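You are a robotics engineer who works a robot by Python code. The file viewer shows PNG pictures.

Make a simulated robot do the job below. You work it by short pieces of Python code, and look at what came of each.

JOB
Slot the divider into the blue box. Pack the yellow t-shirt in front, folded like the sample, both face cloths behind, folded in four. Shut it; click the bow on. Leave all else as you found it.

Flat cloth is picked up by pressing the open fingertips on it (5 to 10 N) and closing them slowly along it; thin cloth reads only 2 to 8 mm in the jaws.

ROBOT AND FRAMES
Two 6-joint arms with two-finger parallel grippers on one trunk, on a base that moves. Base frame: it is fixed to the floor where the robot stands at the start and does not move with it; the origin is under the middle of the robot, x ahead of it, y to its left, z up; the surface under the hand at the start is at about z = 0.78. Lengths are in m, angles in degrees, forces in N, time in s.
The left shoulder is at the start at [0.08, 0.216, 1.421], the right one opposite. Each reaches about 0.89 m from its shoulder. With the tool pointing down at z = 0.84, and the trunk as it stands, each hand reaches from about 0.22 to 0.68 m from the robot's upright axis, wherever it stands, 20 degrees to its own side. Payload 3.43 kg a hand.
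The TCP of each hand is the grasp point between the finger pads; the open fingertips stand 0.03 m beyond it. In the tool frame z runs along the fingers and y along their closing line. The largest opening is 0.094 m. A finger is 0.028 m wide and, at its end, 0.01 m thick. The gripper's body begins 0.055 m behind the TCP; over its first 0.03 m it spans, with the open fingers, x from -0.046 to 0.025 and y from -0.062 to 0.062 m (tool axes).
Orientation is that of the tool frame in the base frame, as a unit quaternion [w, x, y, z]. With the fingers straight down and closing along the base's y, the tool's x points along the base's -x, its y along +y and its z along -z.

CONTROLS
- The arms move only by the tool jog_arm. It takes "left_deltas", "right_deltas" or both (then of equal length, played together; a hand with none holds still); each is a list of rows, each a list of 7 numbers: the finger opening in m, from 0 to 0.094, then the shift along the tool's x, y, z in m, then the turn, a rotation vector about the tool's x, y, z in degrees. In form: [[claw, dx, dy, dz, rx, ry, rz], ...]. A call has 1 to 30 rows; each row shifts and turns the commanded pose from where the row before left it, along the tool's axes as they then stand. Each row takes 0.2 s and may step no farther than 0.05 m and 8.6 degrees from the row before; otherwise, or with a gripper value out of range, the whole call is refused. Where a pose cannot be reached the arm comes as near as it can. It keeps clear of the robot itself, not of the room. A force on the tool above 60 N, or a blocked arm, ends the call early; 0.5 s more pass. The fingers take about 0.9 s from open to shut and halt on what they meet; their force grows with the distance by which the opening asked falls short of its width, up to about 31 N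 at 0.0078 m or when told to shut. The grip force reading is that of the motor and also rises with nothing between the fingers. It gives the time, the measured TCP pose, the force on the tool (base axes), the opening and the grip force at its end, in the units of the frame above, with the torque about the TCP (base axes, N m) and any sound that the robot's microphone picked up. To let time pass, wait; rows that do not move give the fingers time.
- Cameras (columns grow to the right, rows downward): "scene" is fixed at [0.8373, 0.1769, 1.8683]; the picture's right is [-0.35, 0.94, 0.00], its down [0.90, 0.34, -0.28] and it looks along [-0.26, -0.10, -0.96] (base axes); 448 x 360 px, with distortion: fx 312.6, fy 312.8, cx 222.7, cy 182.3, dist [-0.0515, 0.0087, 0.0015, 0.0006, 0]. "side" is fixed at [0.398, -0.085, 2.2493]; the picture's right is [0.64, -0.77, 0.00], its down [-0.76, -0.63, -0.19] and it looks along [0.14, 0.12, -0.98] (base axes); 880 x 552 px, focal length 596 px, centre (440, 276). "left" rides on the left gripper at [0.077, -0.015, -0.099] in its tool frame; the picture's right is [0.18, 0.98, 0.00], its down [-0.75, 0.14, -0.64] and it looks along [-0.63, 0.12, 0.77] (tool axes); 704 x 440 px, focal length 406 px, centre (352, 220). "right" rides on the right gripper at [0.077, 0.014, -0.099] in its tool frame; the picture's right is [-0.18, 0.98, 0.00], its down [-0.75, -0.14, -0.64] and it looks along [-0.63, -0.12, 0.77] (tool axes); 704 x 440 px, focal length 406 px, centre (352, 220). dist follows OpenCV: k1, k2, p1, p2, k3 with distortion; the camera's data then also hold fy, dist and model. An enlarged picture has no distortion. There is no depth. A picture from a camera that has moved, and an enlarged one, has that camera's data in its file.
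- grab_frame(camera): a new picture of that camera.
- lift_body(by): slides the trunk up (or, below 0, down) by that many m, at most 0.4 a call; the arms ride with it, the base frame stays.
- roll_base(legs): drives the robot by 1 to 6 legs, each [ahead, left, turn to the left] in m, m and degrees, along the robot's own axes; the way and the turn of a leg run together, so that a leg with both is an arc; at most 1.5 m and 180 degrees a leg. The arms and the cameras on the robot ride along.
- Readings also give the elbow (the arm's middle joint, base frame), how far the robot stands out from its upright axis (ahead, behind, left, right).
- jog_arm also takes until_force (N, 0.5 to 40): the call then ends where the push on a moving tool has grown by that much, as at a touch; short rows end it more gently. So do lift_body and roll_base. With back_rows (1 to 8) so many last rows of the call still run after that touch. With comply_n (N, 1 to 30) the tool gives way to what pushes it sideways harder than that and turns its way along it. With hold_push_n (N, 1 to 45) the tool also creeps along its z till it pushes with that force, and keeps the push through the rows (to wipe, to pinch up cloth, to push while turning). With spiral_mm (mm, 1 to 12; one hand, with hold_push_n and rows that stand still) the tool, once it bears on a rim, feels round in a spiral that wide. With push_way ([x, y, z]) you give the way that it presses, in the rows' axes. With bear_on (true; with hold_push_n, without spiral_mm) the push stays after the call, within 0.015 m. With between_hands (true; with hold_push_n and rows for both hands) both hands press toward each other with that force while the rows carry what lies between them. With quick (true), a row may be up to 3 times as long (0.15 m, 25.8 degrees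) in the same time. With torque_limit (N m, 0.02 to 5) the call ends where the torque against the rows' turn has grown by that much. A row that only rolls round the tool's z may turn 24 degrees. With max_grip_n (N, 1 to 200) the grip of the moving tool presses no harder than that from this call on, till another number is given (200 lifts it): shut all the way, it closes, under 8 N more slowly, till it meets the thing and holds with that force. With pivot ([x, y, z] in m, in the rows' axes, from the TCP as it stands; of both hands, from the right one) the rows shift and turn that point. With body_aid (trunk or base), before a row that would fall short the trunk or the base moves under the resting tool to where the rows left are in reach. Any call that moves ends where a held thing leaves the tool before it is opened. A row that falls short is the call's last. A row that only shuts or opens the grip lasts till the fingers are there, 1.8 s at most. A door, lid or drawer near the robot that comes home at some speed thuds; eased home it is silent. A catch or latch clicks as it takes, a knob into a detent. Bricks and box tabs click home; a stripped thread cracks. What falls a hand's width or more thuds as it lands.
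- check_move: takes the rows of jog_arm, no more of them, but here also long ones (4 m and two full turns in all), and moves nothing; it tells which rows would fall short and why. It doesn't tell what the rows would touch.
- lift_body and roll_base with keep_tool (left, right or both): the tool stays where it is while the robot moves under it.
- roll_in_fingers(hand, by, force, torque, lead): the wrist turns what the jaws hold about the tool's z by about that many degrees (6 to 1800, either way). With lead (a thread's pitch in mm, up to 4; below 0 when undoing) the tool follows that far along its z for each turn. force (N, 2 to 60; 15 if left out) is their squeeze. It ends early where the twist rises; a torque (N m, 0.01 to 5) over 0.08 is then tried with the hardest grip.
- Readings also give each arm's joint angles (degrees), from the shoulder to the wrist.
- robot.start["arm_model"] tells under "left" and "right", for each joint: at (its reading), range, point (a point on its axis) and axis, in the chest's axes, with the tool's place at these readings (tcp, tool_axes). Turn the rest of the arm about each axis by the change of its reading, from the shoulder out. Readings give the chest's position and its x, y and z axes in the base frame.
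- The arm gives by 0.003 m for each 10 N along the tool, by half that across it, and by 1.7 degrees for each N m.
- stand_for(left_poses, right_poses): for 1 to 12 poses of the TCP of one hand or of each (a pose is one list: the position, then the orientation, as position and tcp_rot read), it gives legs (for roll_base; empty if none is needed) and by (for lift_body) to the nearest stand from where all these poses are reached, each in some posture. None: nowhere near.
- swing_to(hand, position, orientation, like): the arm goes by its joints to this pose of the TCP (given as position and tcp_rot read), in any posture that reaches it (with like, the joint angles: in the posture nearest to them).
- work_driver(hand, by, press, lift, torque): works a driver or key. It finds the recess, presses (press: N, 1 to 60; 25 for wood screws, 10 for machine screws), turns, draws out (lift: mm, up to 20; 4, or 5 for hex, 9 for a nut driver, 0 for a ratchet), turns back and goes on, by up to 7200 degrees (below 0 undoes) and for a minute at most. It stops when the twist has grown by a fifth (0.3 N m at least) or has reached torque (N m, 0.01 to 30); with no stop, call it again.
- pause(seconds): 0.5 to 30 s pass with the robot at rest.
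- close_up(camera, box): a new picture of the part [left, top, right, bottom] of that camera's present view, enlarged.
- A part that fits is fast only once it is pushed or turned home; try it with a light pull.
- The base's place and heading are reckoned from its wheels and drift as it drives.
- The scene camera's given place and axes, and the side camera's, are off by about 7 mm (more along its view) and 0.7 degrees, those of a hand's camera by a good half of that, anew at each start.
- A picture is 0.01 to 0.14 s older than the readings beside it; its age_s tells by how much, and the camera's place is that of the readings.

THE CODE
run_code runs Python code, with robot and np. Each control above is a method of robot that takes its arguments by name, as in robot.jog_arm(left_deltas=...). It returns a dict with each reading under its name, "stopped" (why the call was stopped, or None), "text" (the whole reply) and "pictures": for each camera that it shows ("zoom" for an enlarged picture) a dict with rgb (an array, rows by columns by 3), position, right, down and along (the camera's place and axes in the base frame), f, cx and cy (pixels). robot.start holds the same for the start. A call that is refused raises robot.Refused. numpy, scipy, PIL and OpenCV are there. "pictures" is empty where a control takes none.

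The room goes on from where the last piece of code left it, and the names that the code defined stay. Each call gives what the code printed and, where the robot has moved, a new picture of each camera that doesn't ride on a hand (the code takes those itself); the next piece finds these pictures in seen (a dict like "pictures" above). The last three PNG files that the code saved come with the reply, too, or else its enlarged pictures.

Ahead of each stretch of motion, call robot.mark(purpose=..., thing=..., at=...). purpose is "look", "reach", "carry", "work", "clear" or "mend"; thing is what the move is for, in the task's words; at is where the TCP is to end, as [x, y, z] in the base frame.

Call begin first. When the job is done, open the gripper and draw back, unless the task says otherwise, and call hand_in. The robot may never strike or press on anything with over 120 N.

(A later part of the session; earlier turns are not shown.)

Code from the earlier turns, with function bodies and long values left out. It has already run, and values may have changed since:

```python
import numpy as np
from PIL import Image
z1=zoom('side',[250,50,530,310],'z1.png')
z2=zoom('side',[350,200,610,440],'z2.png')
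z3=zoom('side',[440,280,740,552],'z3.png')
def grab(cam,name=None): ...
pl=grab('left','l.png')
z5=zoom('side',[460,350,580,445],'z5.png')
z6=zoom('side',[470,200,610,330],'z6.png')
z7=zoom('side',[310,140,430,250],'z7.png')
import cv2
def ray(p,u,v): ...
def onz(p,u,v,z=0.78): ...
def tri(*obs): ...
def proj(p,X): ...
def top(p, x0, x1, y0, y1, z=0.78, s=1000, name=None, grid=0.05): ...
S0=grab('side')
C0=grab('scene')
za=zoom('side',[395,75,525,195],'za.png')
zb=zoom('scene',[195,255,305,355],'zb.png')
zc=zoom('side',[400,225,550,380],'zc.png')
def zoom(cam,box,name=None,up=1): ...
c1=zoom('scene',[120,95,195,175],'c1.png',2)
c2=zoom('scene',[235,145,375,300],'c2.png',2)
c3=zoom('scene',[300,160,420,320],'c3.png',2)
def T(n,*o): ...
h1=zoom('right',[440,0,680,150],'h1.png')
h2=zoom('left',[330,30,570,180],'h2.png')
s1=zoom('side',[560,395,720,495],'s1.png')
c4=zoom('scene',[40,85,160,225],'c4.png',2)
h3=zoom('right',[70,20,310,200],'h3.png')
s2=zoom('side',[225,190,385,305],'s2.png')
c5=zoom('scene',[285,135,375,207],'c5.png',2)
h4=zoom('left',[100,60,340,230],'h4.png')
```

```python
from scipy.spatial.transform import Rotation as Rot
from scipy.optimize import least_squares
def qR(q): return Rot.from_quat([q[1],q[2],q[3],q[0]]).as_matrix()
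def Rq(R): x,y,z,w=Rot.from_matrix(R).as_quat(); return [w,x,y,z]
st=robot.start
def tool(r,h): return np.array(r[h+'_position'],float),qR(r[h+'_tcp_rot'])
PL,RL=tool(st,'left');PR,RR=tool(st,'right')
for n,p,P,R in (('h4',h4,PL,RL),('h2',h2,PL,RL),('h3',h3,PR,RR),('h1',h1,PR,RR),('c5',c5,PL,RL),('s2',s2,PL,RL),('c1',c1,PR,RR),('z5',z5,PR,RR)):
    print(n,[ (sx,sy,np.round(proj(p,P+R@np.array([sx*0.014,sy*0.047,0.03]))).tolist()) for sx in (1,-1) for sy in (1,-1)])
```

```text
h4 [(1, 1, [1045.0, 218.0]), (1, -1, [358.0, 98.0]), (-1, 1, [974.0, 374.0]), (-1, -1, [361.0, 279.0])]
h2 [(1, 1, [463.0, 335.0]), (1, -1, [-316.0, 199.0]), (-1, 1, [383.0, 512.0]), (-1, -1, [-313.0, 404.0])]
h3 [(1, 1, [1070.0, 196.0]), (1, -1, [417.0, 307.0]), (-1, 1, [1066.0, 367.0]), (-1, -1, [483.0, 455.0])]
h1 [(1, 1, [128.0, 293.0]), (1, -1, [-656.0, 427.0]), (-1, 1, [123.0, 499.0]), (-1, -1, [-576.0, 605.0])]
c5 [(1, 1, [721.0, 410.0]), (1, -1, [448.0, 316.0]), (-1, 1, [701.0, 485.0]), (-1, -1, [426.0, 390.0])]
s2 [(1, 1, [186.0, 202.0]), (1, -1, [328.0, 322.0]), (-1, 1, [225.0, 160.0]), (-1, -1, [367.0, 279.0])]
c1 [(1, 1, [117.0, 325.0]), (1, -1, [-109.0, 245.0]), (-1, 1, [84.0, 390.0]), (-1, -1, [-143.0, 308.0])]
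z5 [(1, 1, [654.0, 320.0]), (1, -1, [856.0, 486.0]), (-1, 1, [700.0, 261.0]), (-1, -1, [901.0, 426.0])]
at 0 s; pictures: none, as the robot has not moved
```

```python
# camera correction: 6-vector (shift in the camera's axes, rotation in the camera's axes)
CAL={k:np.zeros(6) for k in ('side','scene','left','right')}
def fix(p,cam,c=None):
    c=CAL[cam] if c is None else c
    if 'raw' in p: p=p['raw']
    M=np.stack([p['right'],p['down'],p['along']],1).astype(float)
    U,_,Vt=np.linalg.svd(M);M=U@Vt
    q=dict(p);q['raw']=p;q['cam']=cam
    q['position']=np.array(p['position'])+M@c[:3]
    M2=M@Rot.from_rotvec(c[3:]).as_matrix()
    q['right'],q['down'],q['along']=M2[:,0],M2[:,1],M2[:,2]
    return q
OBS=[] # (name, cam, pic, u, v, sigma_px)
KNOWN={}
def ob(n,*o):
    for cam,p,u,v in o: OBS.append((n,cam,p,u,v,2.0))
S,C,L,Rr='side','scene','left','right'
ob('dtnl',(S,z5,171,470),(C,c1,552,132));ob('dtnr',(S,z5,178,480),(C,c1,542,128))
ob('dtfl',(S,z5,571,95),(C,c1,263,571),(Rr,h1,366,347));ob('dtfr',(S,z5,579,106),(C,c1,253,566),(Rr,h1,341,347))
ob('dbnl',(S,z5,160,458),(C,c1,581,215));ob('dbfl',(S,z5,541,99),(C,c1,313,631))
ob('dbfr',(Rr,h1,217,210))
ob('pur_nl',(S,z5,581,115),(C,c1,270,630),(Rr,h1,179,252))
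ob('pur_nr',(S,s1,302,301),(C,c4,370,261),(Rr,h3,220,183))
ob('pink_fr',(S,s1,276,353),(Rr,h3,159,100));ob('pink_fl',(S,z5,550,161),(Rr,h1,170,151))
ob('chk',(S,s1,515,265),(C,c4,252,316),(Rr,h3,164,414))
ob('pur_fl',(S,z6,778,438),(C,c4,437,710));ob('pur_fr',(S,z3,643,206),(C,c4,157,537))
ob('bnr',(S,s2,502,494),(C,c5,104,184));ob('bfr',(S,z7,815,232),(C,c2,148,519));ob('bfl',(S,za,88,209),(C,c2,455,684))
ob('bnl',(L,h2,391,318),(C,c5,714,487))
ob('bnl_in',(L,h2,350,335),(C,c5,696,491));ob('bnl_floor',(L,h2,221,295),(C,c5,613,548))
ob('lidf',(S,z1,378,19),(C,c3,403,668));ob('lidn',(S,z1,62,272),(C,c3,657,38))
ob('blk1',(S,za,415,496),(C,zb,168,27));ob('blk2',(S,za,171,241),(C,zb,369,138));ob('blk3',(S,za,676,277),(C,zb,65,228));ob('blk4',(S,za,432,26),(C,zb,272,352))
ob('hemR',(S,z2,335,487),(C,c1,806,226));ob('hemL',(S,zc,36,370),(C,c2,238,29))
ob('slvR',(S,z5,337,122),(C,c1,505,543));ob('slvL',(S,zc,206,152),(C,c2,171,248))
def kn(n,X,*o): KNOWN[n]=X;ob(n,*o)
tip=lambda P,R,sx,sy:P+R@np.array([sx*0.0135,sy*0.047,0.03])
kn('L1',tip(PL,RL,1,-1),(L,h4,324,79));kn('L2',tip(PL,RL,-1,-1),(L,h4,330,260),(C,c5,446,377));kn('L3',tip(PL,RL,1,1),(L,h2,442,321));kn('L4',tip(PL,RL,-1,1),(C,c5,728,474))
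kn('R1',tip(PR,RR,1,-1),(Rr,h3,426,312));kn('R2',tip(PR,RR,1,1),(Rr,h1,151,295));kn('R3',tip(PR,RR,-1,1),(C,c1,102,392))
ZEQ=[(['dtnl','dtnr','dtfl','dtfr'],0.0003),(['dbnl','dbfl','dbfr'],0.0005),(['bnr','bfr','bfl','bnl','bnl_in'],0.0005),(['blk1','blk2','blk3','blk4'],0.0005),(['lidf','lidn'],0.0005),(['pur_nl','pur_nr','pink_fr','pink_fl','pur_fl','pur_fr','hemR','hemL','slvR','slvL'],0.002)]
XYEQ=[('dtnl','dbnl'),('dtfl','dbfl'),('dtfr','dbfr'),('bnl_in','bnl_floor')]
ZFIX={}
def bundle(verbose=True):
    names=sorted({o[0] for o in OBS});cams=list(CAL)
    X0=[]
    for n in names:
        oo=[(fix(o[2],o[1]),o[3],o[4]) for o in OBS if o[0]==n]
        X0.append(KNOWN[n] if n in KNOWN else tri(*oo)[0] if len(oo)>1 else onz(*oo[0]))
    def res(x,det=False):
        cc={k:x[6*i:6*i+6] for i,k in enumerate(cams)};X=dict(zip(names,x[24:].reshape(-1,3)));r=[];D=[]
        for n,cam,p,u,v,s in OBS:
            e=proj(fix(p,cam,cc[cam]),X[n])-[u,v];r+=list(e/s);D.append((n,cam,np.round(e,1)))
        for k in cams:
            a,b=(0.005,0.008) if k in('side','scene') else (0.003,0.005)
            r+=list(cc[k][:3]/[a,a,a*1.5])+list(cc[k][3:]/b)
        for n in KNOWN: r+=list((X[n]-KNOWN[n])/0.0008)
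        for g,s in ZEQ:
            z=np.array([X[n][2] for n in g]);r+=list((z-z.mean())/s)
        for a,b in XYEQ: r+=list((X[a]-X[b])[:2]/0.0005)
        for n,(z,s) in ZFIX.items(): r.append((X[n][2]-z)/s)
        return (np.array(r),D,X,cc) if det else np.array(r)
    sol=least_squares(res,np.concatenate([np.concatenate([CAL[k] for k in cams]),np.ravel(X0)]),loss='soft_l1',x_scale=0.01)
    r,D,X,cc=res(sol.x,True)
    for k in cams: CAL[k]=cc[k].copy();print(k,cc[k][:3]*1000,np.degrees(cc[k][3:]))
    print('cost',sol.cost,[d for d in D if np.abs(d[2]).max()>3.5])
    if verbose:
        for n in names: print(n,X[n])
    return X
PT=bundle()
```

```text
side [-0.0058  2.2748  0.5668] [-0.2692  0.1777 -0.3566]
scene [ 0.7383 -0.9384  3.1177] [-0.1286 -0.3696  0.2754]
left [2.5444 1.8888 2.3586] [-0.0217  0.2325  0.129 ]
right [-1.3168  0.171   0.9107] [ 0.1076 -0.3615  0.0461]
cost 69.15109099438504 [('bnl_floor', 'left', array([ 8.8, -0.6]))]
L1 [0.3973 0.3915 0.8964]
L2 [0.4244 0.3912 0.8964]
L3 [0.3979 0.4858 0.8965]
L4 [0.4247 0.4859 0.8965]
R1 [ 0.5354 -0.3959  0.9242]
R2 [ 0.5354 -0.3011  0.9242]
R3 [ 0.5625 -0.2999  0.9238]
bfl [0.8094 0.4343 0.8613]
bfr [0.7771 0.2081 0.8612]
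blk1 [0.7992 0.1962 0.8568]
blk2 [0.8258 0.39   0.8568]
blk3 [0.9855 0.168  0.8568]
blk4 [1.0139 0.3627 0.8568]
bnl [0.4157 0.494  0.8612]
bnl_floor [0.4342 0.4776 0.8243]
bnl_in [0.4197 0.4884 0.8613]
bnr [0.3821 0.2677 0.8614]
chk [ 0.626  -0.5654  0.7815]
dbfl [ 0.5887 -0.2427  0.7802]
dbfr [ 0.5881 -0.2482  0.7803]
dbnl [ 0.3737 -0.2124  0.7803]
dtfl [ 0.5886 -0.243   0.8514]
dtfr [ 0.5878 -0.2478  0.8515]
dtnl [ 0.3738 -0.2124  0.8515]
dtnr [ 0.373  -0.217   0.8515]
hemL [0.3845 0.1474 0.7839]
hemR [ 0.3466 -0.1175  0.7843]
lidf [0.8174 0.4789 1.0863]
lidn [0.4222 0.5356 1.0863]
pink_fl [ 0.5713 -0.2606  0.7845]
pink_fr [ 0.5306 -0.5069  0.7843]
pur_fl [ 0.8426 -0.3013  0.7843]
pur_fr [ 0.8005 -0.5471  0.7839]
pur_nl [ 0.5947 -0.2578  0.7844]
pur_nr [ 0.5548 -0.5029  0.7842]
slvL [0.5762 0.1568 0.7841]
slvR [ 0.5262 -0.1819  0.7842]
at 0 s; pictures: none, as the robot has not moved
```

```python
OBS[:]=[o for o in OBS if o[0]!='bnl_floor'];XYEQ.pop()
PT=bundle(False)
def zm(cam,box,name=None,up=1): return fix(zoom(cam,box,name,up),cam)
def zat(cam,X,w,name=None,up=1):
    p=fix(S0 if cam=='side' else C0 if cam=='scene' else grab(cam),cam);u,v=proj(p,X);H,W=p['rgb'].shape[:2];h=w*H/W
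    l=min(max(u-w/2,0),W-w);t=min(max(v-h/2,0),H-h)
    return zm(cam,[l,t,l+w,t+h],name,up)
def crop(p,X,half,up,name=None):
    u,v=proj(p,X);l=int(u-half);t=int(v-half)
    q=dict(p);q.pop('raw',None);q['rgb']=cv2.resize(p['rgb'][max(t,0):t+2*half,max(l,0):l+2*half],None,fx=up,fy=up,interpolation=cv2.INTER_CUBIC)
    q['f']=p['f']*up;q['cx']=(p['cx']-max(l,0)+0.5)*up-0.5;q['cy']=(p['cy']-max(t,0)+0.5)*up-0.5
    if name: Image.fromarray(q['rgb']).save(name)
    return q
a=zat('side',[0.64,0.45,0.83],147);ra=crop(a,[0.64,0.45,0.83],70,5,'ra.png')
a=zat('side',[0.61,0.24,0.85],147);rb=crop(a,[0.61,0.24,0.85],70,5,'rb.png')
a=zat('scene',[0.64,0.45,0.83],75);rc=crop(a,[0.64,0.45,0.83],45,7)
a=zat('scene',[0.61,0.24,0.85],75);rd=crop(a,[0.61,0.24,0.85],45,7)
Image.fromarray(np.hstack([rc['rgb'],rd['rgb']])).save('rc.png')
```

```text
side [-0.0331  2.3162  0.469 ] [-0.264   0.1812 -0.3465]
scene [ 0.4944 -1.3177  2.9409] [-0.1545 -0.358   0.2864]
left [3.0512 1.8157 2.0115] [-0.0603  0.0713  0.0359]
right [-1.2919  0.1586  0.9834] [ 0.1092 -0.3722  0.0508]
cost 16.03629235900456 []
at 0 s; pictures: ra.png, rb.png, rc.png
```

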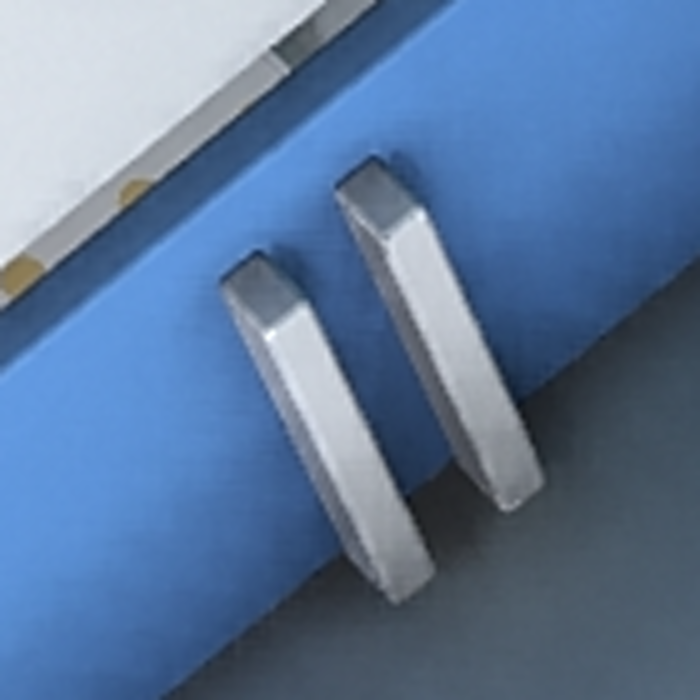

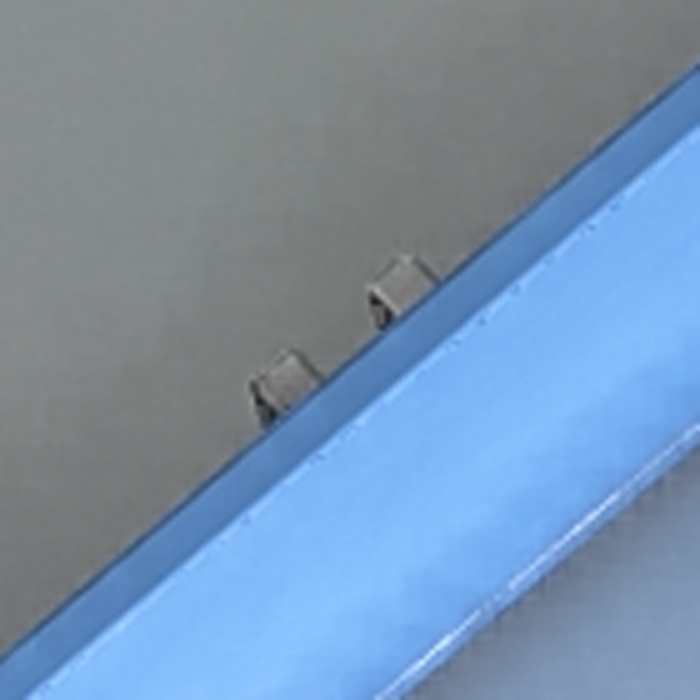

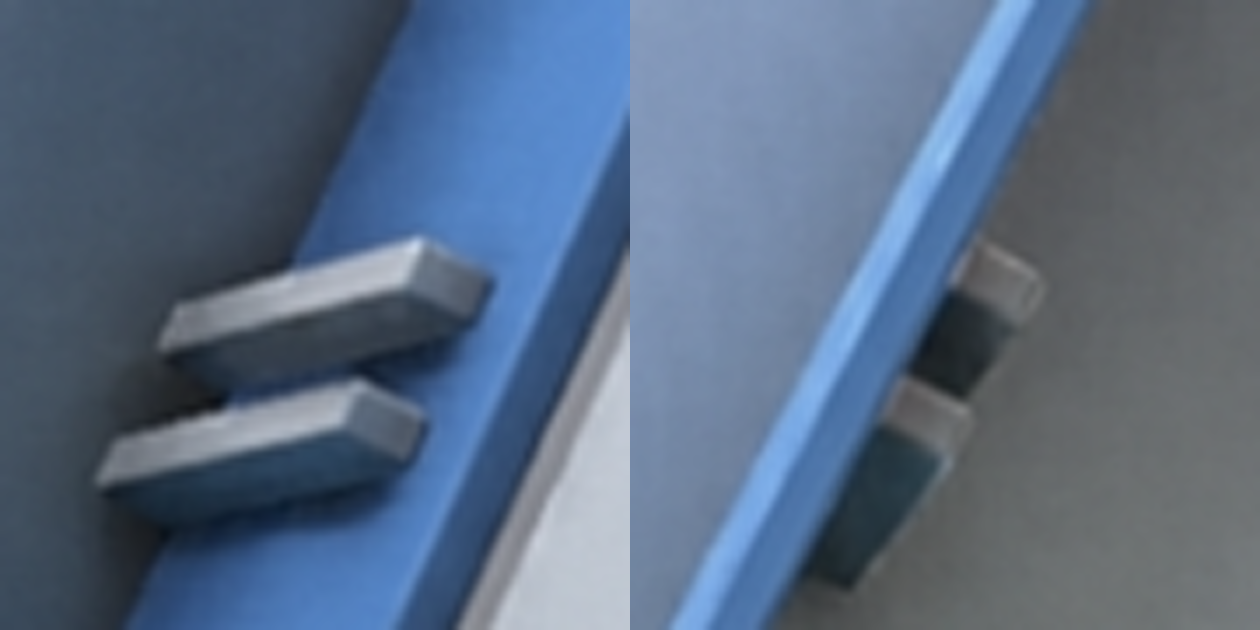

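```python
a1=T('L near rib, near top',(ra,270,337),(rc,420,237));a2=T('L near rib, far top',(ra,308,303),(rc,402,281))
a3=T('L far rib, near top',(ra,388,240),(rc,358,377));a4=T('L far rib, far top',(ra,428,208),(rc,340,420))
T('L near bottom',(ra,395,604),(rc,178,306));T('L far bottom',(ra,547,482),(rc,95,488))
b1=T('R near rib, near',(rb,250,382),(rd,1045-630,277));b2=T('R near rib, far',(rb,290,348),(rd,1025-630,320))
b3=T('R far rib, near',(rb,367,288),(rd,975-630,410));b4=T('R far rib, far',(rb,408,254),(rd,953-630,455))
SL=(a1+a2+a3+a4)/4;SR=(b1+b2+b3+b4)/4
print(SL,SR,(SL+SR)/2,np.linalg.norm(SL-SR),np.degrees(np.arctan2(*(SL-SR)[[0,1]])),np.linalg.norm(a3-a2),np.linalg.norm(b3-b2))
for n in ['bnl','bnr','bfl','bfr','bnl_in','dtnl','dtnr','dtfl','dtfr','lidf','lidn']: print(n,PT[n])
for a,b in (('bnl','bfl'),('bnr','bfr'),('dtnl','dtfl'),('dtnr','dtfr'),('lidn','lidf')):
    d=PT[b]-PT[a];print(a,b,np.linalg.norm(d),np.degrees(np.arctan2(d[1],d[0])))
for a,b in (('bnr','bnl'),('bfr','bfl')):
    d=PT[b]-PT[a];print(a,b,np.linalg.norm(d),np.degrees(np.arctan2(d[1],d[0]))-90)
```

```text
L near rib, near top [0.634  0.4512 0.8452] [0.0003 0.0003]
L near rib, far top [0.638  0.4504 0.8463] [0.0004 0.0004]
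L far rib, near top [0.6463 0.4491 0.8461] [0.0005 0.0005]
L far rib, far top [0.6503 0.4482 0.8472] [0.0006 0.0006]
L near bottom [0.6337 0.4513 0.7809] [0.0002 0.0002]
L far bottom [0.6505 0.4489 0.7804] [0.0003 0.0003]
R near rib, near [0.6035 0.2459 0.8463] [0.0001 0.0001]
R near rib, far [0.6076 0.2453 0.8469] [0.0003 0.0003]
R far rib, near [0.6156 0.244  0.8459] [0.0002 0.0002]
R far rib, far [0.6197 0.2433 0.8464] [0.0003 0.0003]
[0.6421 0.4497 0.8462] [0.6116 0.2446 0.8464] [0.6269 0.3472 0.8463] 0.2073844245283893 8.469523262205472 0.008450336032865234 0.00815424089428304
bnl [0.4157 0.494  0.861 ]
bnr [0.3821 0.2678 0.8611]
bfl [0.8096 0.4344 0.8611]
bfr [0.7773 0.2081 0.861 ]
bnl_in [0.4196 0.4887 0.8611]
dtnl [ 0.3738 -0.2124  0.8514]
dtnr [ 0.3731 -0.217   0.8514]
dtfl [ 0.5887 -0.243   0.8514]
dtfr [ 0.5878 -0.2478  0.8514]
lidf [0.8176 0.4788 1.0865]
lidn [0.4224 0.5356 1.0865]
bnl bfl 0.39840827852326477 -8.610275455876403
bnr bfr 0.39967166406416677 -8.58843469437195
dtnl dtfl 0.21703755587361062 -8.110585747302599
dtnr dtfr 0.2169594981781008 -8.158274286548709
lidn lidf 0.39926222985367493 -8.170373732221071
bnr bnl 0.22870317066106444 -8.445480024970252
bfr bfl 0.22855789423261386 -8.128667744724325
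at 0 s; pictures: none, as the robot has not moved
```

```python
TH=np.radians(-8.45)
U=np.array([np.cos(TH),np.sin(TH),0]);V=np.array([-np.sin(TH),np.cos(TH),0]);Z=np.array([0,0,1.])
MT=np.stack([U,V,Z],1)
def W(u,v,z): return MT@np.array([u,v,z],float)
def uv(X): return MT.T@np.asarray(X,float)
def rot(ax,deg): return Rot.from_rotvec(np.asarray(ax,float)/np.linalg.norm(ax)*np.radians(deg)).as_matrix()
R0=np.diag([-1.,1,-1])
def ori(yaw=0,lean=(0,0)):
    # yaw about z in the table frame; lean=(a,b): fingers point a deg toward +u, b deg toward +v
    R=rot([0,0,1],yaw)@R0
    a,b=lean;n=np.hypot(a,b)
    if n>1e-9: R=rot([b,-a,0],n)@R
    return MT@R
AM=st['arm_model']
def fk(h,q):
    m=AM[h];R=np.eye(3);t=np.zeros(3);pts=[]
    for i in range(7):
        p=np.array(m['point'][i]);pts.append(R@p+t)
        if i==2: continue
        Ri=rot(m['axis'][i],q[i]-m['at'][i]);t=t+R@(p-Ri@p);R=R@Ri
    return R@np.array(m['tcp'])+t,R@np.array(m['tool_axes']).T,pts
IDX=[0,1,3,4,5,6]
def ik(h,P,R,base,q0=None):
    # base=(x,y,heading deg,chest z)
    Rb=rot([0,0,1],base[2]);p=Rb.T@(np.array(P)-[base[0],base[1],base[3]]);Rt=Rb.T@R
    rg=np.array(AM[h]['range'])[IDX];q0=np.array(AM[h]['at'] if q0 is None else q0,float)
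    def f(x):
        q=np.zeros(7);q[IDX]=x;a,b,_=fk(h,q)
        return np.concatenate([(a-p)*1000,Rot.from_matrix(b@Rt.T).as_rotvec()*200])
    s=least_squares(f,np.clip(q0[IDX],rg[:,0]+.1,rg[:,1]-.1),bounds=(rg[:,0],rg[:,1]))
    q=np.zeros(7);q[IDX]=s.x
    pts=[Rb@x+[base[0],base[1],base[3]] for x in fk(h,q)[2]]
    return q,np.linalg.norm(s.fun),pts
def topuv(p,u0,u1,v0,v1,z=0.784,s=1500,name=None,grid=0.05):
    us=u1-np.arange(int((u1-u0)*s))/s;vs=v1-np.arange(int((v1-v0)*s))/s
    A,B=np.meshgrid(us,vs,indexing='ij')
    q=proj(p,np.stack([A,B,np.full_like(A,z)],-1)@MT.T).astype(np.float32)
    im=np.ascontiguousarray(cv2.remap(p['rgb'],q[...,0],q[...,1],cv2.INTER_CUBIC))
    if grid:
        ov=im.copy();gu=np.arange(np.ceil(u0/grid)*grid,u1,grid);gv=np.arange(np.ceil(v0/grid)*grid,v1,grid)
        for x in gu: r=int(round((u1-x)*s));cv2.line(ov,(0,r),(im.shape[1],r),(255,255,255),1)
        for y in gv: c=int(round((v1-y)*s));cv2.line(ov,(c,0),(c,im.shape[0]),(255,255,255),1)
        im=cv2.addWeighted(ov,0.25,im,0.75,0)
        for x in gu: r=int(round((u1-x)*s));cv2.putText(im,'%.2f'%x,(2,r-2),0,0.4,(255,0,0),1)
        for y in gv: c=int(round((v1-y)*s));cv2.putText(im,'%.2f'%y,(c-16,11),0,0.4,(255,0,0),1)
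    if name: Image.fromarray(im).save(name)
    return im
def view(cam,u0,u1,v0,v1,z=0.784,s=1500,name=None,grid=0.05):
    p=fix(S0 if cam=='side' else C0,cam);H,Wd=p['rgb'].shape[:2]
    q=proj(p,np.array([W(a,b,z) for a in (u0,u1) for b in (v0,v1)]))
    box=[max(q[:,0].min()-3,0),max(q[:,1].min()-3,0),min(q[:,0].max()+3,Wd),min(q[:,1].max()+3,H)]
    return topuv(zm(cam,box),u0,u1,v0,v1,z,s,name,grid)
view('side',0.3,0.8,-0.2,0.35,s=2000,name='v1.png')
view('side',0.76,1.02,0.28,0.56,z=0.866,s=2000,name='v2.png')
view('side',0.3,0.95,-0.5,0.0,s=1500,name='v3.png')
for n,(p1,p2) in dict(nearR=((385,432),(200,57)),nearL=((216,250),(340,137)),farL=((420,78),(260,308)),farR=((605,277),(107,212)),colL=((486,91),(222,310)),colR=((588,206),(131,256))).items():
    print(n,uv(tri((fix(za,'side'),*p1),(fix(zb,'scene'),*p2))[0]))
for n in ['bnl','bnr','bfl','bfr','dtnl','dtnr','dtfl','dtfr','lidf','lidn']: print(n,uv(PT[n]))
print(uv(SL),uv(SR))
```

```text
nearR [0.7711 0.3463 0.8677]
nearL [0.7715 0.4826 0.8686]
farL [0.9237 0.4857 0.8608]
farR [0.9224 0.3367 0.8544]
colL [0.9407 0.4552 0.8695]
colR [0.9419 0.3715 0.8589]
bnl [0.3386 0.5498 0.861 ]
bnr [0.3386 0.3211 0.8611]
bfl [0.737  0.5486 0.8611]
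bfr [0.7383 0.3201 0.861 ]
dtnl [ 0.401  -0.1551  0.8514]
dtnr [ 0.4009 -0.1598  0.8514]
dtfl [ 0.618  -0.1538  0.8514]
dtfr [ 0.6178 -0.1587  0.8514]
lidf [0.7383 0.5938 1.0865]
lidn [0.3391 0.5918 1.0865]
[0.5691 0.5392 0.8462] [0.569  0.3318 0.8464]
at 0 s; pictures: v1.png, v2.png, v3.png
```

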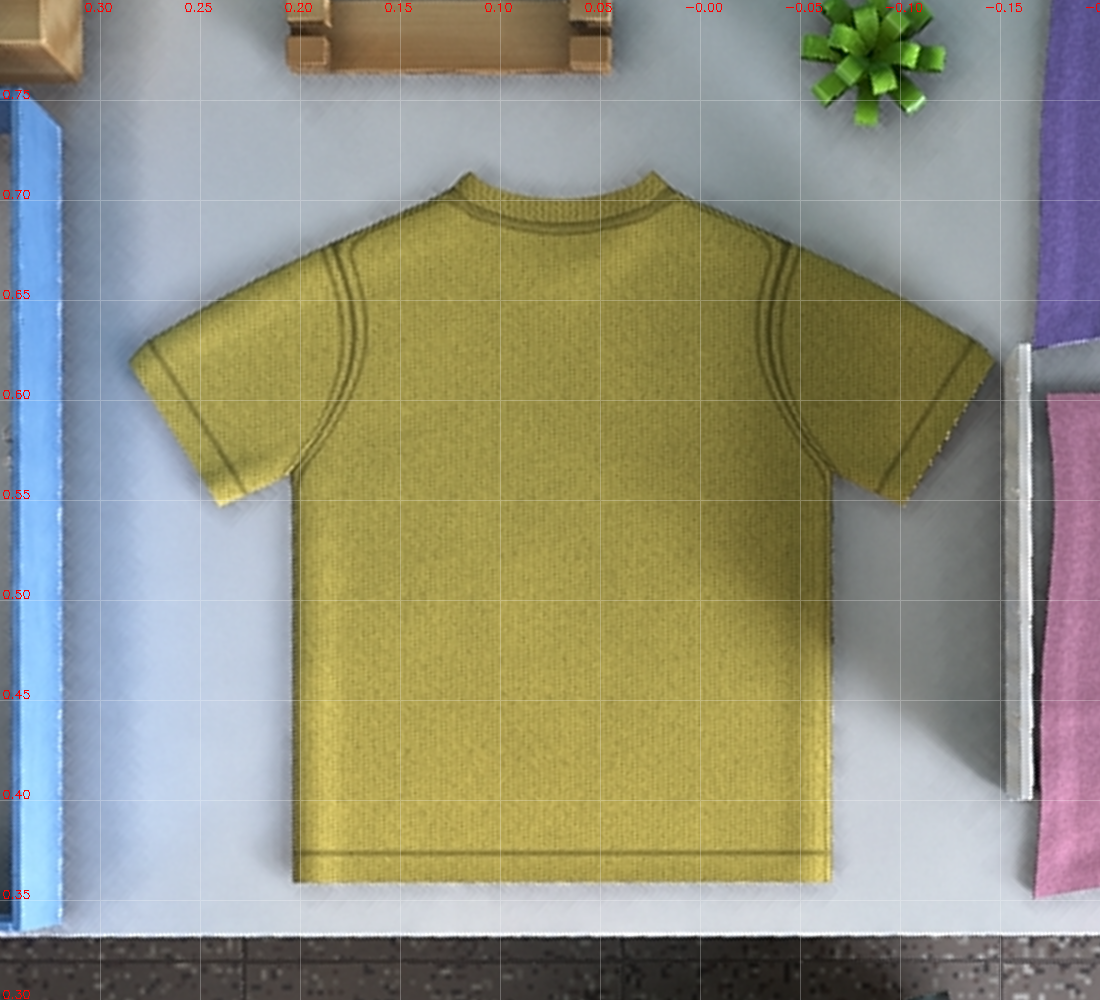

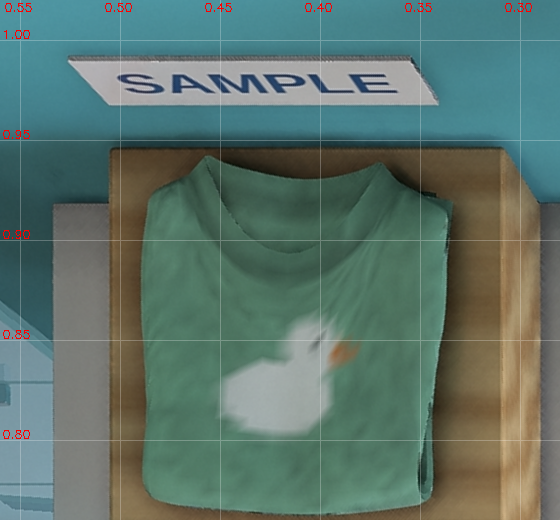

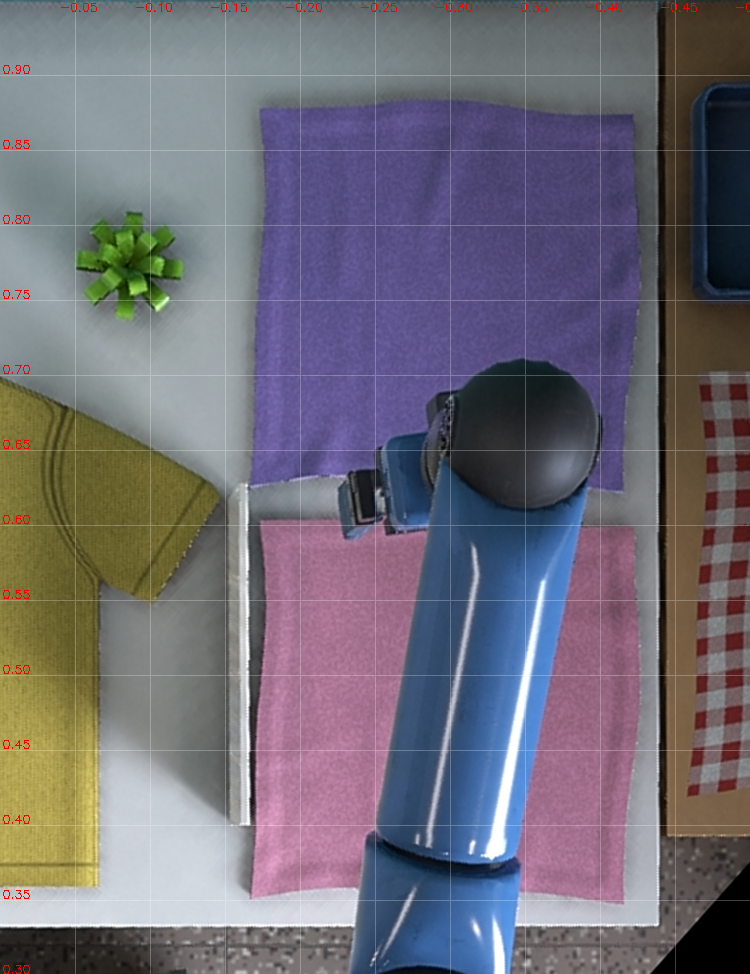

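```python
print('button',tri((fix(S0,'side'),320.5,416),(fix(C0,'scene'),267.5,137)))
poses=[('left','div',(0.51,-0.157,0.86),ori(0)),('left','slot',(0.569,0.4355,0.93),ori(90)),('left','slotlow',(0.569,0.4355,0.85),ori(90)),
('left','slvL',(0.61,0.26,0.81),ori(0)),('right','hemL',(0.38,0.19,0.81),ori(0)),('right','hemLup',(0.38,0.14,0.87),ori(0)),
('right','slvR',(0.61,-0.12,0.81),ori(0)),('left','hemR',(0.38,-0.05,0.81),ori(0)),('left','hemRup',(0.38,-0.0,0.88),ori(0)),
('left','shL',(0.68,0.13,0.81),ori(90)),('right','shR',(0.68,0.01,0.81),ori(90)),('left','shLup',(0.53,0.13,0.98),ori(90)),
('left','hang',(0.40,0.07,1.02),ori(90)),('left','hangbox',(0.45,0.435,1.08),ori(90)),('left','box1',(0.38,0.435,0.83),ori(90)),
('left','pinkFL',(0.59,-0.19,0.81),ori(90)),('right','pinkFR',(0.59,-0.40,0.81),ori(90)),('right','pinkNR',(0.37,-0.40,0.81),ori(90)),('right','pinkup',(0.48,-0.40,0.93),ori(90)),
('left','purNL',(0.645,-0.19,0.81),ori(90)),('left','rear',(0.653,0.435,0.82),ori(0)),('left','rearup',(0.653,0.435,1.03),ori(0)),
('left','bow',(0.772,-0.085,0.81),ori(0)),('right','bow',(0.772,-0.085,0.81),ori(0)),('left','bowlid',(0.54,0.435,0.90),ori(0))]
for bu,bv,cz in ((0.08,-0.08,1.31),(0.1,-0.05,1.33)):
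    B=(*W(bu,bv,0)[:2],-8.45,cz);print(bu,bv,cz)
    for h,n,p,R in poses:
        q,e,pts=ik(h,W(*p),R,B);print('  ',h,n,np.round(q),'err %.1f'%e,'elbow',np.round(uv(pts[3]),2))
```

```text
button (array([0.0842, 0.1456, 0.2792]), [np.float64(0.002385883891720053), np.float64(0.0023858838917200525)])
0.08 -0.08 1.31
   left div [ -40.   18.    0.   94.    0. -112.   40.] err 0.0 elbow [0.27 0.04 0.98]
   left slot [  36.   28.    0.   90.   -0. -115.   54.] err 15.2 elbow [0.32 0.26 1.01]
   left slotlow [  36.   26.    0.   80.   -0. -106.   54.] err 0.0 elbow [0.31 0.25 1.  ]
   left slvL [  15.   18.    0.   85.   -0. -103.  -15.] err 0.0 elbow [0.3  0.18 0.98]
   right hemL [-66.  30.   0.  67.   0. -97.  66.] err 0.0 elbow [ 0.25 -0.1   1.02]
   right hemLup [ -63.   24.    0.   88.    0. -111.   63.] err 0.0 elbow [ 0.24 -0.14  0.99]
   right slvR [ -21.   21.    0.   81.    0. -102.   21.] err 0.0 elbow [ 0.31 -0.24  0.99]
   left hemR [ -40.  -10.    0.  119.    0. -109.   40.] err 0.0 elbow [0.14 0.15 0.95]
   left hemRup [ -32.  -14.    0.  134.    0. -115.   32.] err 18.9 elbow [0.11 0.16 0.95]
   left shL [ -1.  28.   0.  71.   0. -98.  91.] err 0.0 elbow [0.36 0.13 1.01]
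   right shR [-30.  48.   0.  34.   0. -82. -60.] err 0.0 elbow [ 0.41 -0.15  1.1 ]
   left shLup [  -1.    3.    0.  130.   -0. -115.   91.] err 72.2 elbow [0.22 0.13 0.95]
   left hang [ -15.  -14.    0.  147.    0. -115.  105.] err 100.5 elbow [0.11 0.15 0.95]
   left hangbox [  46.   14.    0.  130.   -0. -115.   44.] err 118.1 elbow [0.24 0.22 0.97]
   left box1 [  54.    4.    0.  108.   -0. -112.   36.] err 0.0 elbow [0.2  0.19 0.95]
   left pinkFL [-37.  31.   0.  64.   0. -96. 127.] err 0.0 elbow [0.34 0.   1.02]
   right pinkFR [  14.   14.    0.   91.   -0. -105. -104.] err 0.0 elbow [ 0.28 -0.33  0.97]
   right pinkNR [  26.  -18.    0.  126.   -0. -108. -116.] err 0.0 elbow [ 0.09 -0.26  0.95]
   right pinkup [  18.   -3.    0.  129.   -0. -115. -108.] err 47.4 elbow [ 0.18 -0.3   0.95]
   left purNL [-34.  42.   0.  46.   0. -88. 124.] err 0.0 elbow [ 0.38 -0.01  1.06]
   left rear [ 31.  39.   0.  52.  -0. -91. -31.] err 0.0 elbow [0.38 0.27 1.05]
   left rearup [  31.   46.    0.   74.   -0. -115.  -31.] err 34.7 elbow [0.41 0.29 1.09]
   left bow [-20.  59.   0.  12.   0. -67.  20.] err 22.7 elbow [0.47 0.02 1.16]
   right bow [-19.  59.   0.  12.   0. -68.  19.] err 20.4 elbow [ 0.47 -0.19  1.16]
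   left bowlid [  38.   24.    0.   92.   -0. -115.  -38.] err 6.2 elbow [0.3  0.25 0.99]
0.1 -0.05 1.33
   left div [ -44.   18.    0.   90.    0. -109.   44.] err 0.0 elbow [0.29 0.06 1.  ]
   left slot [  35.   22.    0.   96.   -0. -115.   55.] err 15.3 elbow [0.32 0.26 1.01]
   left slotlow [  35.   20.    0.   86.   -0. -106.   55.] err 0.0 elbow [0.31 0.26 1.  ]
   left slvL [  12.   14.    0.   88.   -0. -102.  -12.] err 0.0 elbow [0.3  0.19 0.99]
   right hemL [-66.  23.   0.  74.   0. -97.  66.] err 0.0 elbow [ 0.25 -0.1   1.01]
   right hemLup [ -64.   17.    0.   94.    0. -111.   64.] err 0.0 elbow [ 0.24 -0.14  1.  ]
   right slvR [ -19.   16.    0.   85.    0. -101.   19.] err 0.0 elbow [ 0.31 -0.22  0.99]
   left hemR [ -47.   -9.    0.  115.    0. -105.   47.] err 0.0 elbow [0.17 0.18 0.97]
   left hemRup [ -40.  -13.    0.  130.    0. -115.   40.] err 8.4 elbow [0.14 0.2  0.97]
   left shL [ -4.  24.   0.  73.   0. -97.  94.] err 0.0 elbow [0.36 0.15 1.01]
   right shR [-29.  39.   0.  47.   0. -86. -61.] err 0.0 elbow [ 0.4  -0.14  1.07]
   left shLup [  -6.   -0.    0.  131.    0. -115.   96.] err 62.9 elbow [0.21 0.16 0.97]
   left hang [ -23.  -16.    0.  147.    0. -115.  113.] err 87.2 elbow [0.12 0.19 0.97]
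   left hangbox [  45.    6.    0.  136.   -0. -115.   45.] err 113.0 elbow [0.23 0.22 0.97]
   left box1 [  53.   -2.    0.  111.   -0. -109.   37.] err 0.0 elbow [0.19 0.18 0.97]
   left pinkFL [-41.  32.   0.  59.   0. -92. 131.] err 0.0 elbow [0.35 0.02 1.04]
   right pinkFR [  18.   12.    0.   90.   -0. -102. -108.] err 0.0 elbow [ 0.29 -0.3   0.98]
   right pinkNR [  35.  -19.    0.  123.   -0. -104. -125.] err 0.0 elbow [ 0.11 -0.22  0.98]
   right pinkup [  24.   -4.    0.  128.   -0. -115. -114.] err 36.9 elbow [ 0.19 -0.27  0.97]
   left purNL [-37.  43.   0.  40.   0. -83. 127.] err 0.0 elbow [ 0.4  -0.    1.09]
   left rear [ 30.  32.   0.  61.  -0. -93. -30.] err 0.0 elbow [0.38 0.28 1.04]
   left rearup [  30.   38.    0.   86.   -0. -115.  -30.] err 43.0 elbow [0.4  0.29 1.07]
   left bow [-23.  57.   0.  12.   0. -65.  23.] err 24.0 elbow [0.48 0.04 1.17]
   right bow [-17.  57.   0.  12.  -0. -68.  17.] err 8.1 elbow [ 0.49 -0.17  1.16]
   left bowlid [  37.   18.    0.   98.   -0. -115.  -37.] err 4.5 elbow [0.3  0.25 1.  ]
at 0 s; pictures: none, as the robot has not moved
```

```python
b1=zm('side',[150,330,500,552],'b1.png')
b2=zm('scene',[170,0,330,170],'b2.png',2)
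```

```text
at 0 s; pictures: b1.png, b2.png
```

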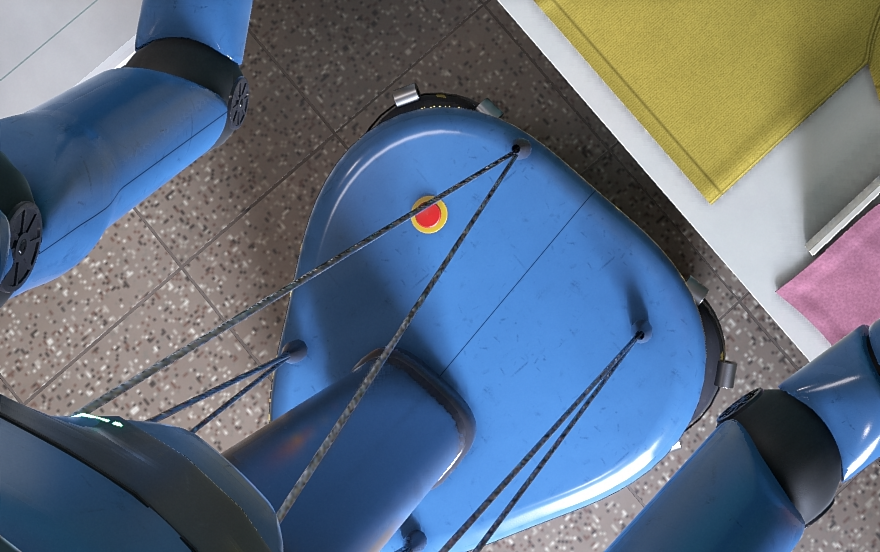

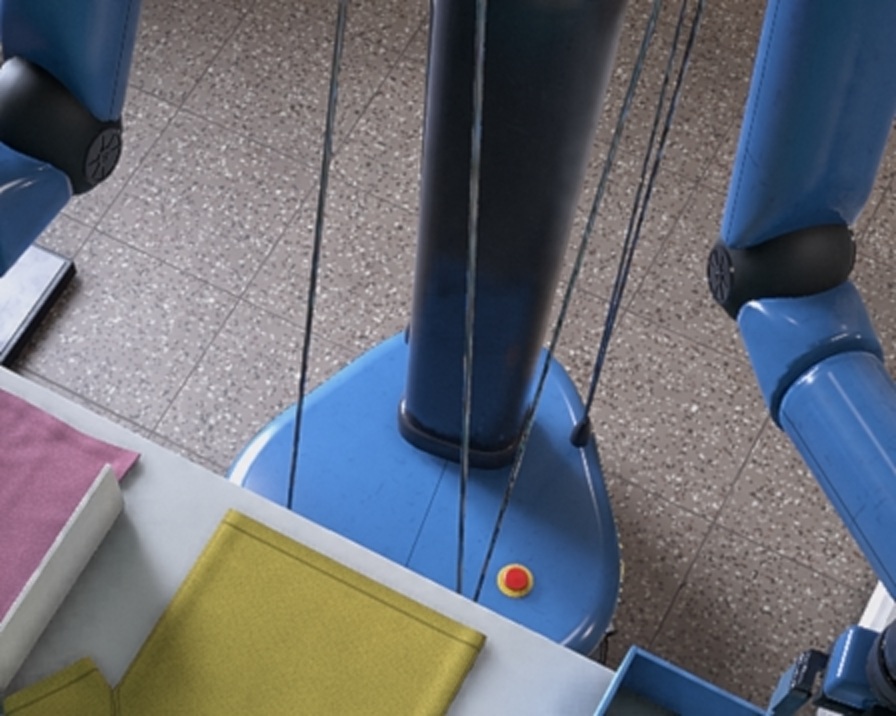

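```python
from scipy.spatial.transform import Slerp
from scipy.interpolate import CubicSpline,PchipInterpolator
LAST=dict(st)
DR=np.eye(3);DT=np.zeros(3)   # true = DR@told+DT
CLAW={'left':0.094,'right':0.094}
def upd(r,show=True):
    global LAST
    LAST=r
    if show:
        print('t',r['time'],'stopped',r['stopped'],'chest',r['chest position'])
        for h in ('left','right'):
            P,R=cur(h);print(' ',h,uv(P),'F',r[h+'_contact_force'],'T',r[h+'_torque'],'gap',r[h+'_finger_gap'],'g',r[h+'_gripper_force'],'q',r[h+'_joint angles'])
        for l in r['text'].split('\n'):
            if any(w in l.lower() for w in ('sound','heard','click','thud','short','left the','slid')): print('  !!',l)
    return r
def cur(h):
    P,R=tool(LAST,h);return DR@P+DT,DR@R
def rows_from(P,R,poses):
    out=[]
    for P2,R2,c in poses:
        out.append([float(np.clip(c,0,0.094))]+list(map(float,R.T@(P2-P)))+list(map(float,np.degrees(Rot.from_matrix(R.T@R2).as_rotvec()))))
        P,R=P2,R2
    return out
def curve(h,wps,start=None):
    P,R=start or cur(h)
    Ps=[P]+[np.array(w[0],float) for w in wps];Rs=[R];cs=[CLAW[h]]
    for w in wps:
        Rs.append(Rs[-1] if len(w)<2 or w[1] is None else w[1]);cs.append(cs[-1] if len(w)<3 or w[2] is None else w[2])
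    d=[max(np.linalg.norm(Ps[i+1]-Ps[i]),np.degrees(Rot.from_matrix(Rs[i].T@Rs[i+1]).magnitude())*0.005,1e-4) for i in range(len(wps))]
    s=np.r_[0,np.cumsum(d)];Ltot=s[-1];s=s/Ltot
    fp=PchipInterpolator(s,np.array([uv(p) for p in Ps]));fr=Slerp(s,Rot.from_matrix(Rs))
    return (lambda t:(W(*fp(t)),fr(min(max(t,0),1)).as_matrix(),np.interp(t,s,cs))),Ltot
def ease(n,k=0.6):
    t=np.arange(1,n+1)/n;return (1-k)*t+k*(0.5-0.5*np.cos(np.pi*t))
def plan(step=0.035,n=None,**hw):
    cv={h:curve(h,w) for h,w in hw.items()}
    n=n or max(2,int(np.ceil(max(c[1] for c in cv.values())/step)))
    while True:
        rows={h:rows_from(*cur(h),[c[0](t) for t in ease(n)]) for h,c in cv.items()}
        if all(np.linalg.norm(r[1:4])<0.0495 and np.linalg.norm(r[4:])<8.5 for rr in rows.values() for r in rr): return rows
        n+=1
def chk(rows):
    out=robot.check_move(**{h+'_deltas':r[:30] for h,r in rows.items()});print(out['text'][:900]);return out
def run(rows,show=True,**kw):
    n=len(next(iter(rows.values())))
    for i in range(0,n,30):
        r=robot.jog_arm(**{h+'_deltas':x[i:i+30] for h,x in rows.items()},**kw)
        if r['stopped']: break
    for h,x in rows.items(): CLAW[h]=x[-1][0]
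    return upd(r,show)
def mark(p,t,at): robot.mark(purpose=p,thing=t,at=[round(float(a),4) for a in at])
def leg_to(u,v,hd):
    x,y,h=LAST['robot x, y, heading'];Pt=DR.T@(W(u,v,0)-DT);dh=np.radians(hd-np.degrees(np.arctan2(DR[1,0],DR[0,0]))-h)
    d=(rot([0,0,1],h).T@(Pt-[x,y,0]))[:2]
    Vm=np.eye(2) if abs(dh)<1e-6 else np.array([[np.sin(dh),np.cos(dh)-1],[1-np.cos(dh),np.sin(dh)]])/dh
    a=np.linalg.solve(Vm,d);return [float(a[0]),float(a[1]),float(np.degrees(dh))]
BTN0=onz(b1,429,214,0.279);print(BTN0)
leg=leg_to(0.13,-0.06,-8.45);print(leg)
mark('reach','divider',W(0.509,-0.157,0.86))
r=upd(robot.roll_base(legs=[leg]));print(r['text'])
```

```text
[0.0851 0.1431 0.279 ]
[0.1255068798174005, -0.0721686866244725, -8.35]
t 2.3 stopped None chest [0.1226, -0.0819, 1.421]
  left [0.5429 0.3765 0.9261] F [1.2, -1.7, 1.0] T [0.34, 0.07, -0.05] gap 0.094 g 0.0 q [34.0, 7.8, 0.0, 100.5, 0.0, -108.3, -34.1]
  right [ 0.6818 -0.4103  0.9533] F [0.6, 0.2, -0.5] T [-0.1, 0.19, -0.03] gap 0.094 g 0.1 q [15.8, 22.5, 0.0, 84.7, 0.1, -107.3, -15.8]
time: 2.3
left_position: [0.5923, 0.2926, 0.9261]
left_tcp_rot: [-0.001, 0.073, 0.997, 0.0]
left_contact_force: [1.2, -1.7, 1.0]
left_torque: [0.34, 0.07, -0.05]
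left_finger_gap: 0.094
left_gripper_force: 0.0
left_joint angles: [34.0, 7.8, 0.0, 100.5, 0.0, -108.3, -34.1]
left_elbow: [0.309, 0.158, 1.067]
right_position: [0.6141, -0.506, 0.9533]
right_tcp_rot: [-0.001, 0.073, 0.997, 0.001]
right_contact_force: [0.6, 0.2, -0.5]
right_torque: [-0.1, 0.19, -0.03]
right_finger_gap: 0.094
right_gripper_force: 0.1
right_joint angles: [15.8, 22.5, 0.0, 84.7, 0.1, -107.3, -15.8]
right_elbow: [0.326, -0.377, 1.101]
trunk travel left (down, up): [-0.753, 0.087]
robot x, y, heading: [0.1218, -0.0753, -8.3]
stands out: [0.6, 0.38, 0.5, 0.41]
chest position: [0.1226, -0.0819, 1.421]
chest axes: [[0.9893, -0.1457, -0.0014], [0.1457, 0.9893, 0.0005], [0.0013, -0.0007, 1.0]]
at 2 s; pictures: scene, side
```

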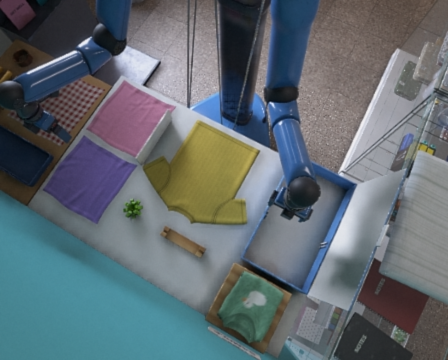

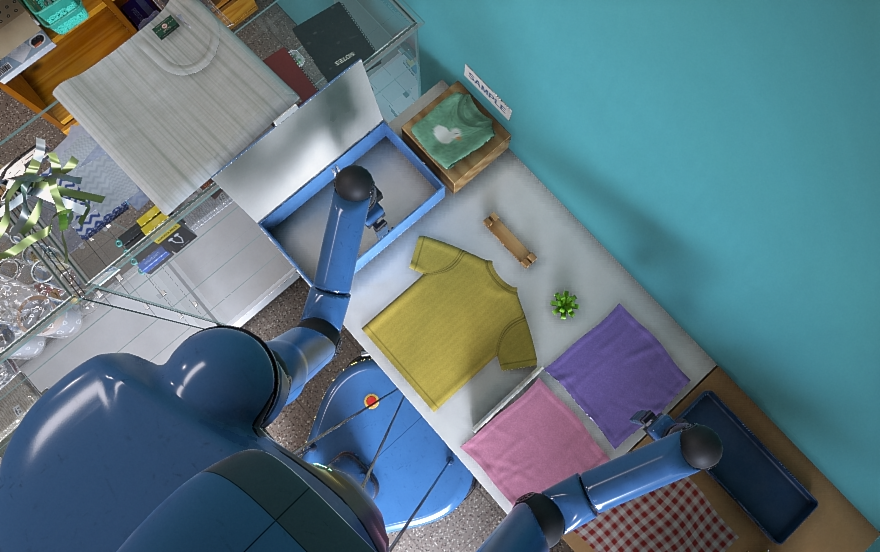

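```python
def dots(p,Xs,col=(255,0,0),im=None):
    im=np.ascontiguousarray(p['rgb'].copy()) if im is None else im
    for X in Xs:
        u,v=proj(p,X)
        if abs(u)<1e4 and abs(v)<1e4: cv2.circle(im,(int(round(u*8)),int(round(v*8))),20,col,1,cv2.LINE_AA,3)
    return im
def tips(h):
    P,R=cur(h);g=LAST[h+'_finger_gap']/2
    return [P+R@np.array([sx*0.0135,sy*g,0.03]) for sx in (1,-1) for sy in (1,-1)]
def hand(h,box=None):
    p=fix(grab(h) if box is None else zoom(h,box),h)
    p['position']=DR@p['position']+DT
    for k in ('right','down','along'): p[k]=DR@p[k]
    return p
def save(im,name): Image.fromarray(im).save(name)
g1=crop(zat('scene',cur('left')[0],75),cur('left')[0],150,2)
g2=crop(zat('scene',cur('right')[0],75),cur('right')[0],150,2)
save(dots(g1,tips('left')),'g1.png');save(dots(g2,tips('right')),'g2.png')
hl=hand('left');hr=hand('right')
ribs=[a1,a2,a3,a4,b1_ if False else SR]
save(np.vstack([dots(hl,list(PT.values())+[a1,a2,a3,a4,SR]),dots(hr,list(PT.values()))]),'g3.png')
```

```text
at 2 s; pictures: g1.png, g2.png, g3.png
```

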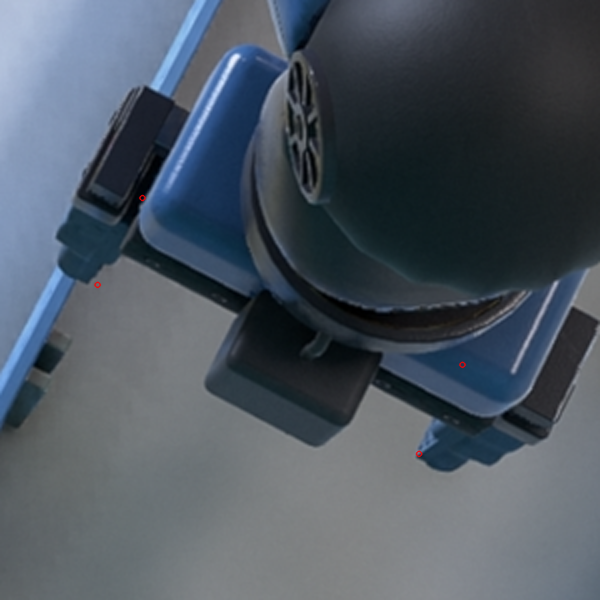

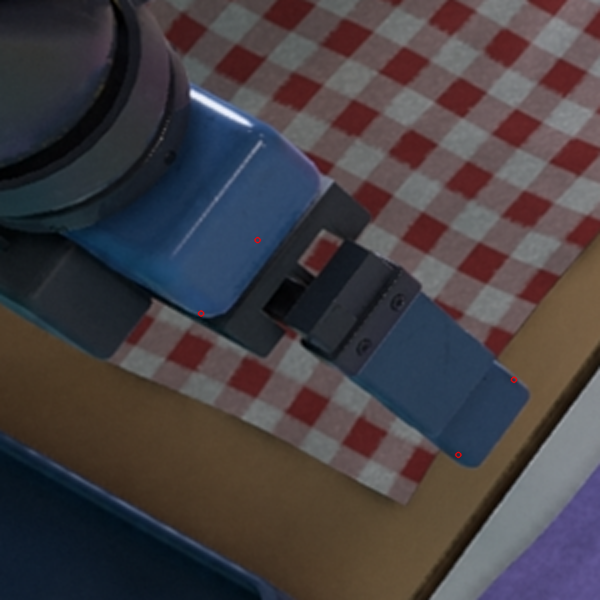

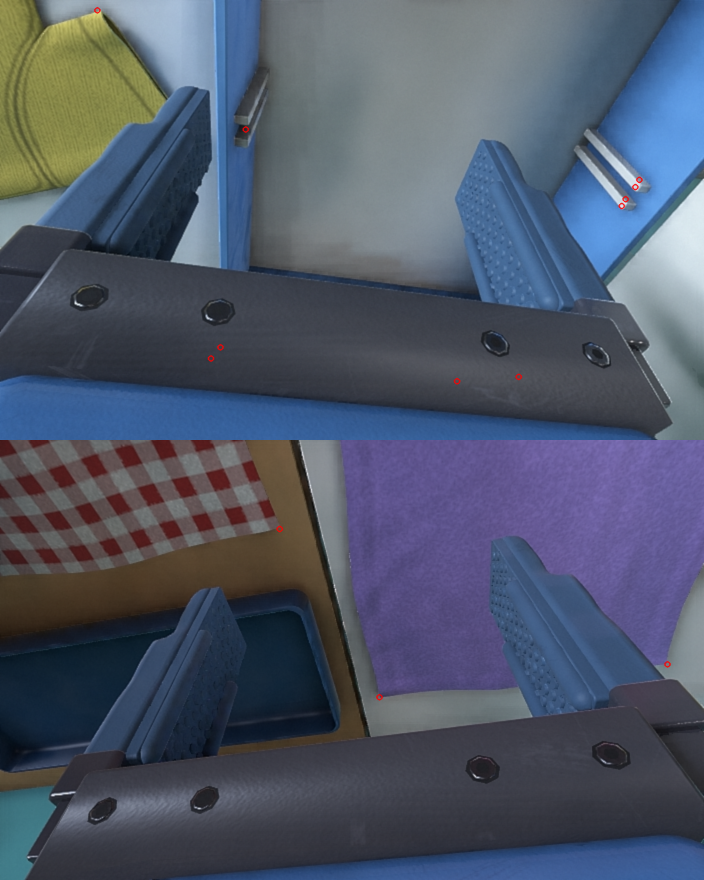

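```python
k1=hand('left',[190,55,330,155]);k2=hand('left',[540,120,690,220])
RIB=[a1,a2,a3,a4]
RB=[tri((rb,250,382),(rd,1045-630,277))[0],b2_ if False else tri((rb,290,348),(rd,1025-630,320))[0],b3,b4]
save(dots(k1,RB),'k1.png');save(dots(k2,RIB+[[a1[0],a1[1],0.782],[a4[0],a4[1],0.782]]),'k2.png')
print([np.round(proj(k1,x)) for x in RB],[np.round(proj(k2,x)) for x in RIB])
```

```text
[array([290., 257.]), array([287., 294.]), array([286., 356.]), array([285., 390.])] [array([457., 261.]), array([439., 293.]), array([396., 346.]), array([379., 376.])]
at 2 s; pictures: k1.png, k2.png
```

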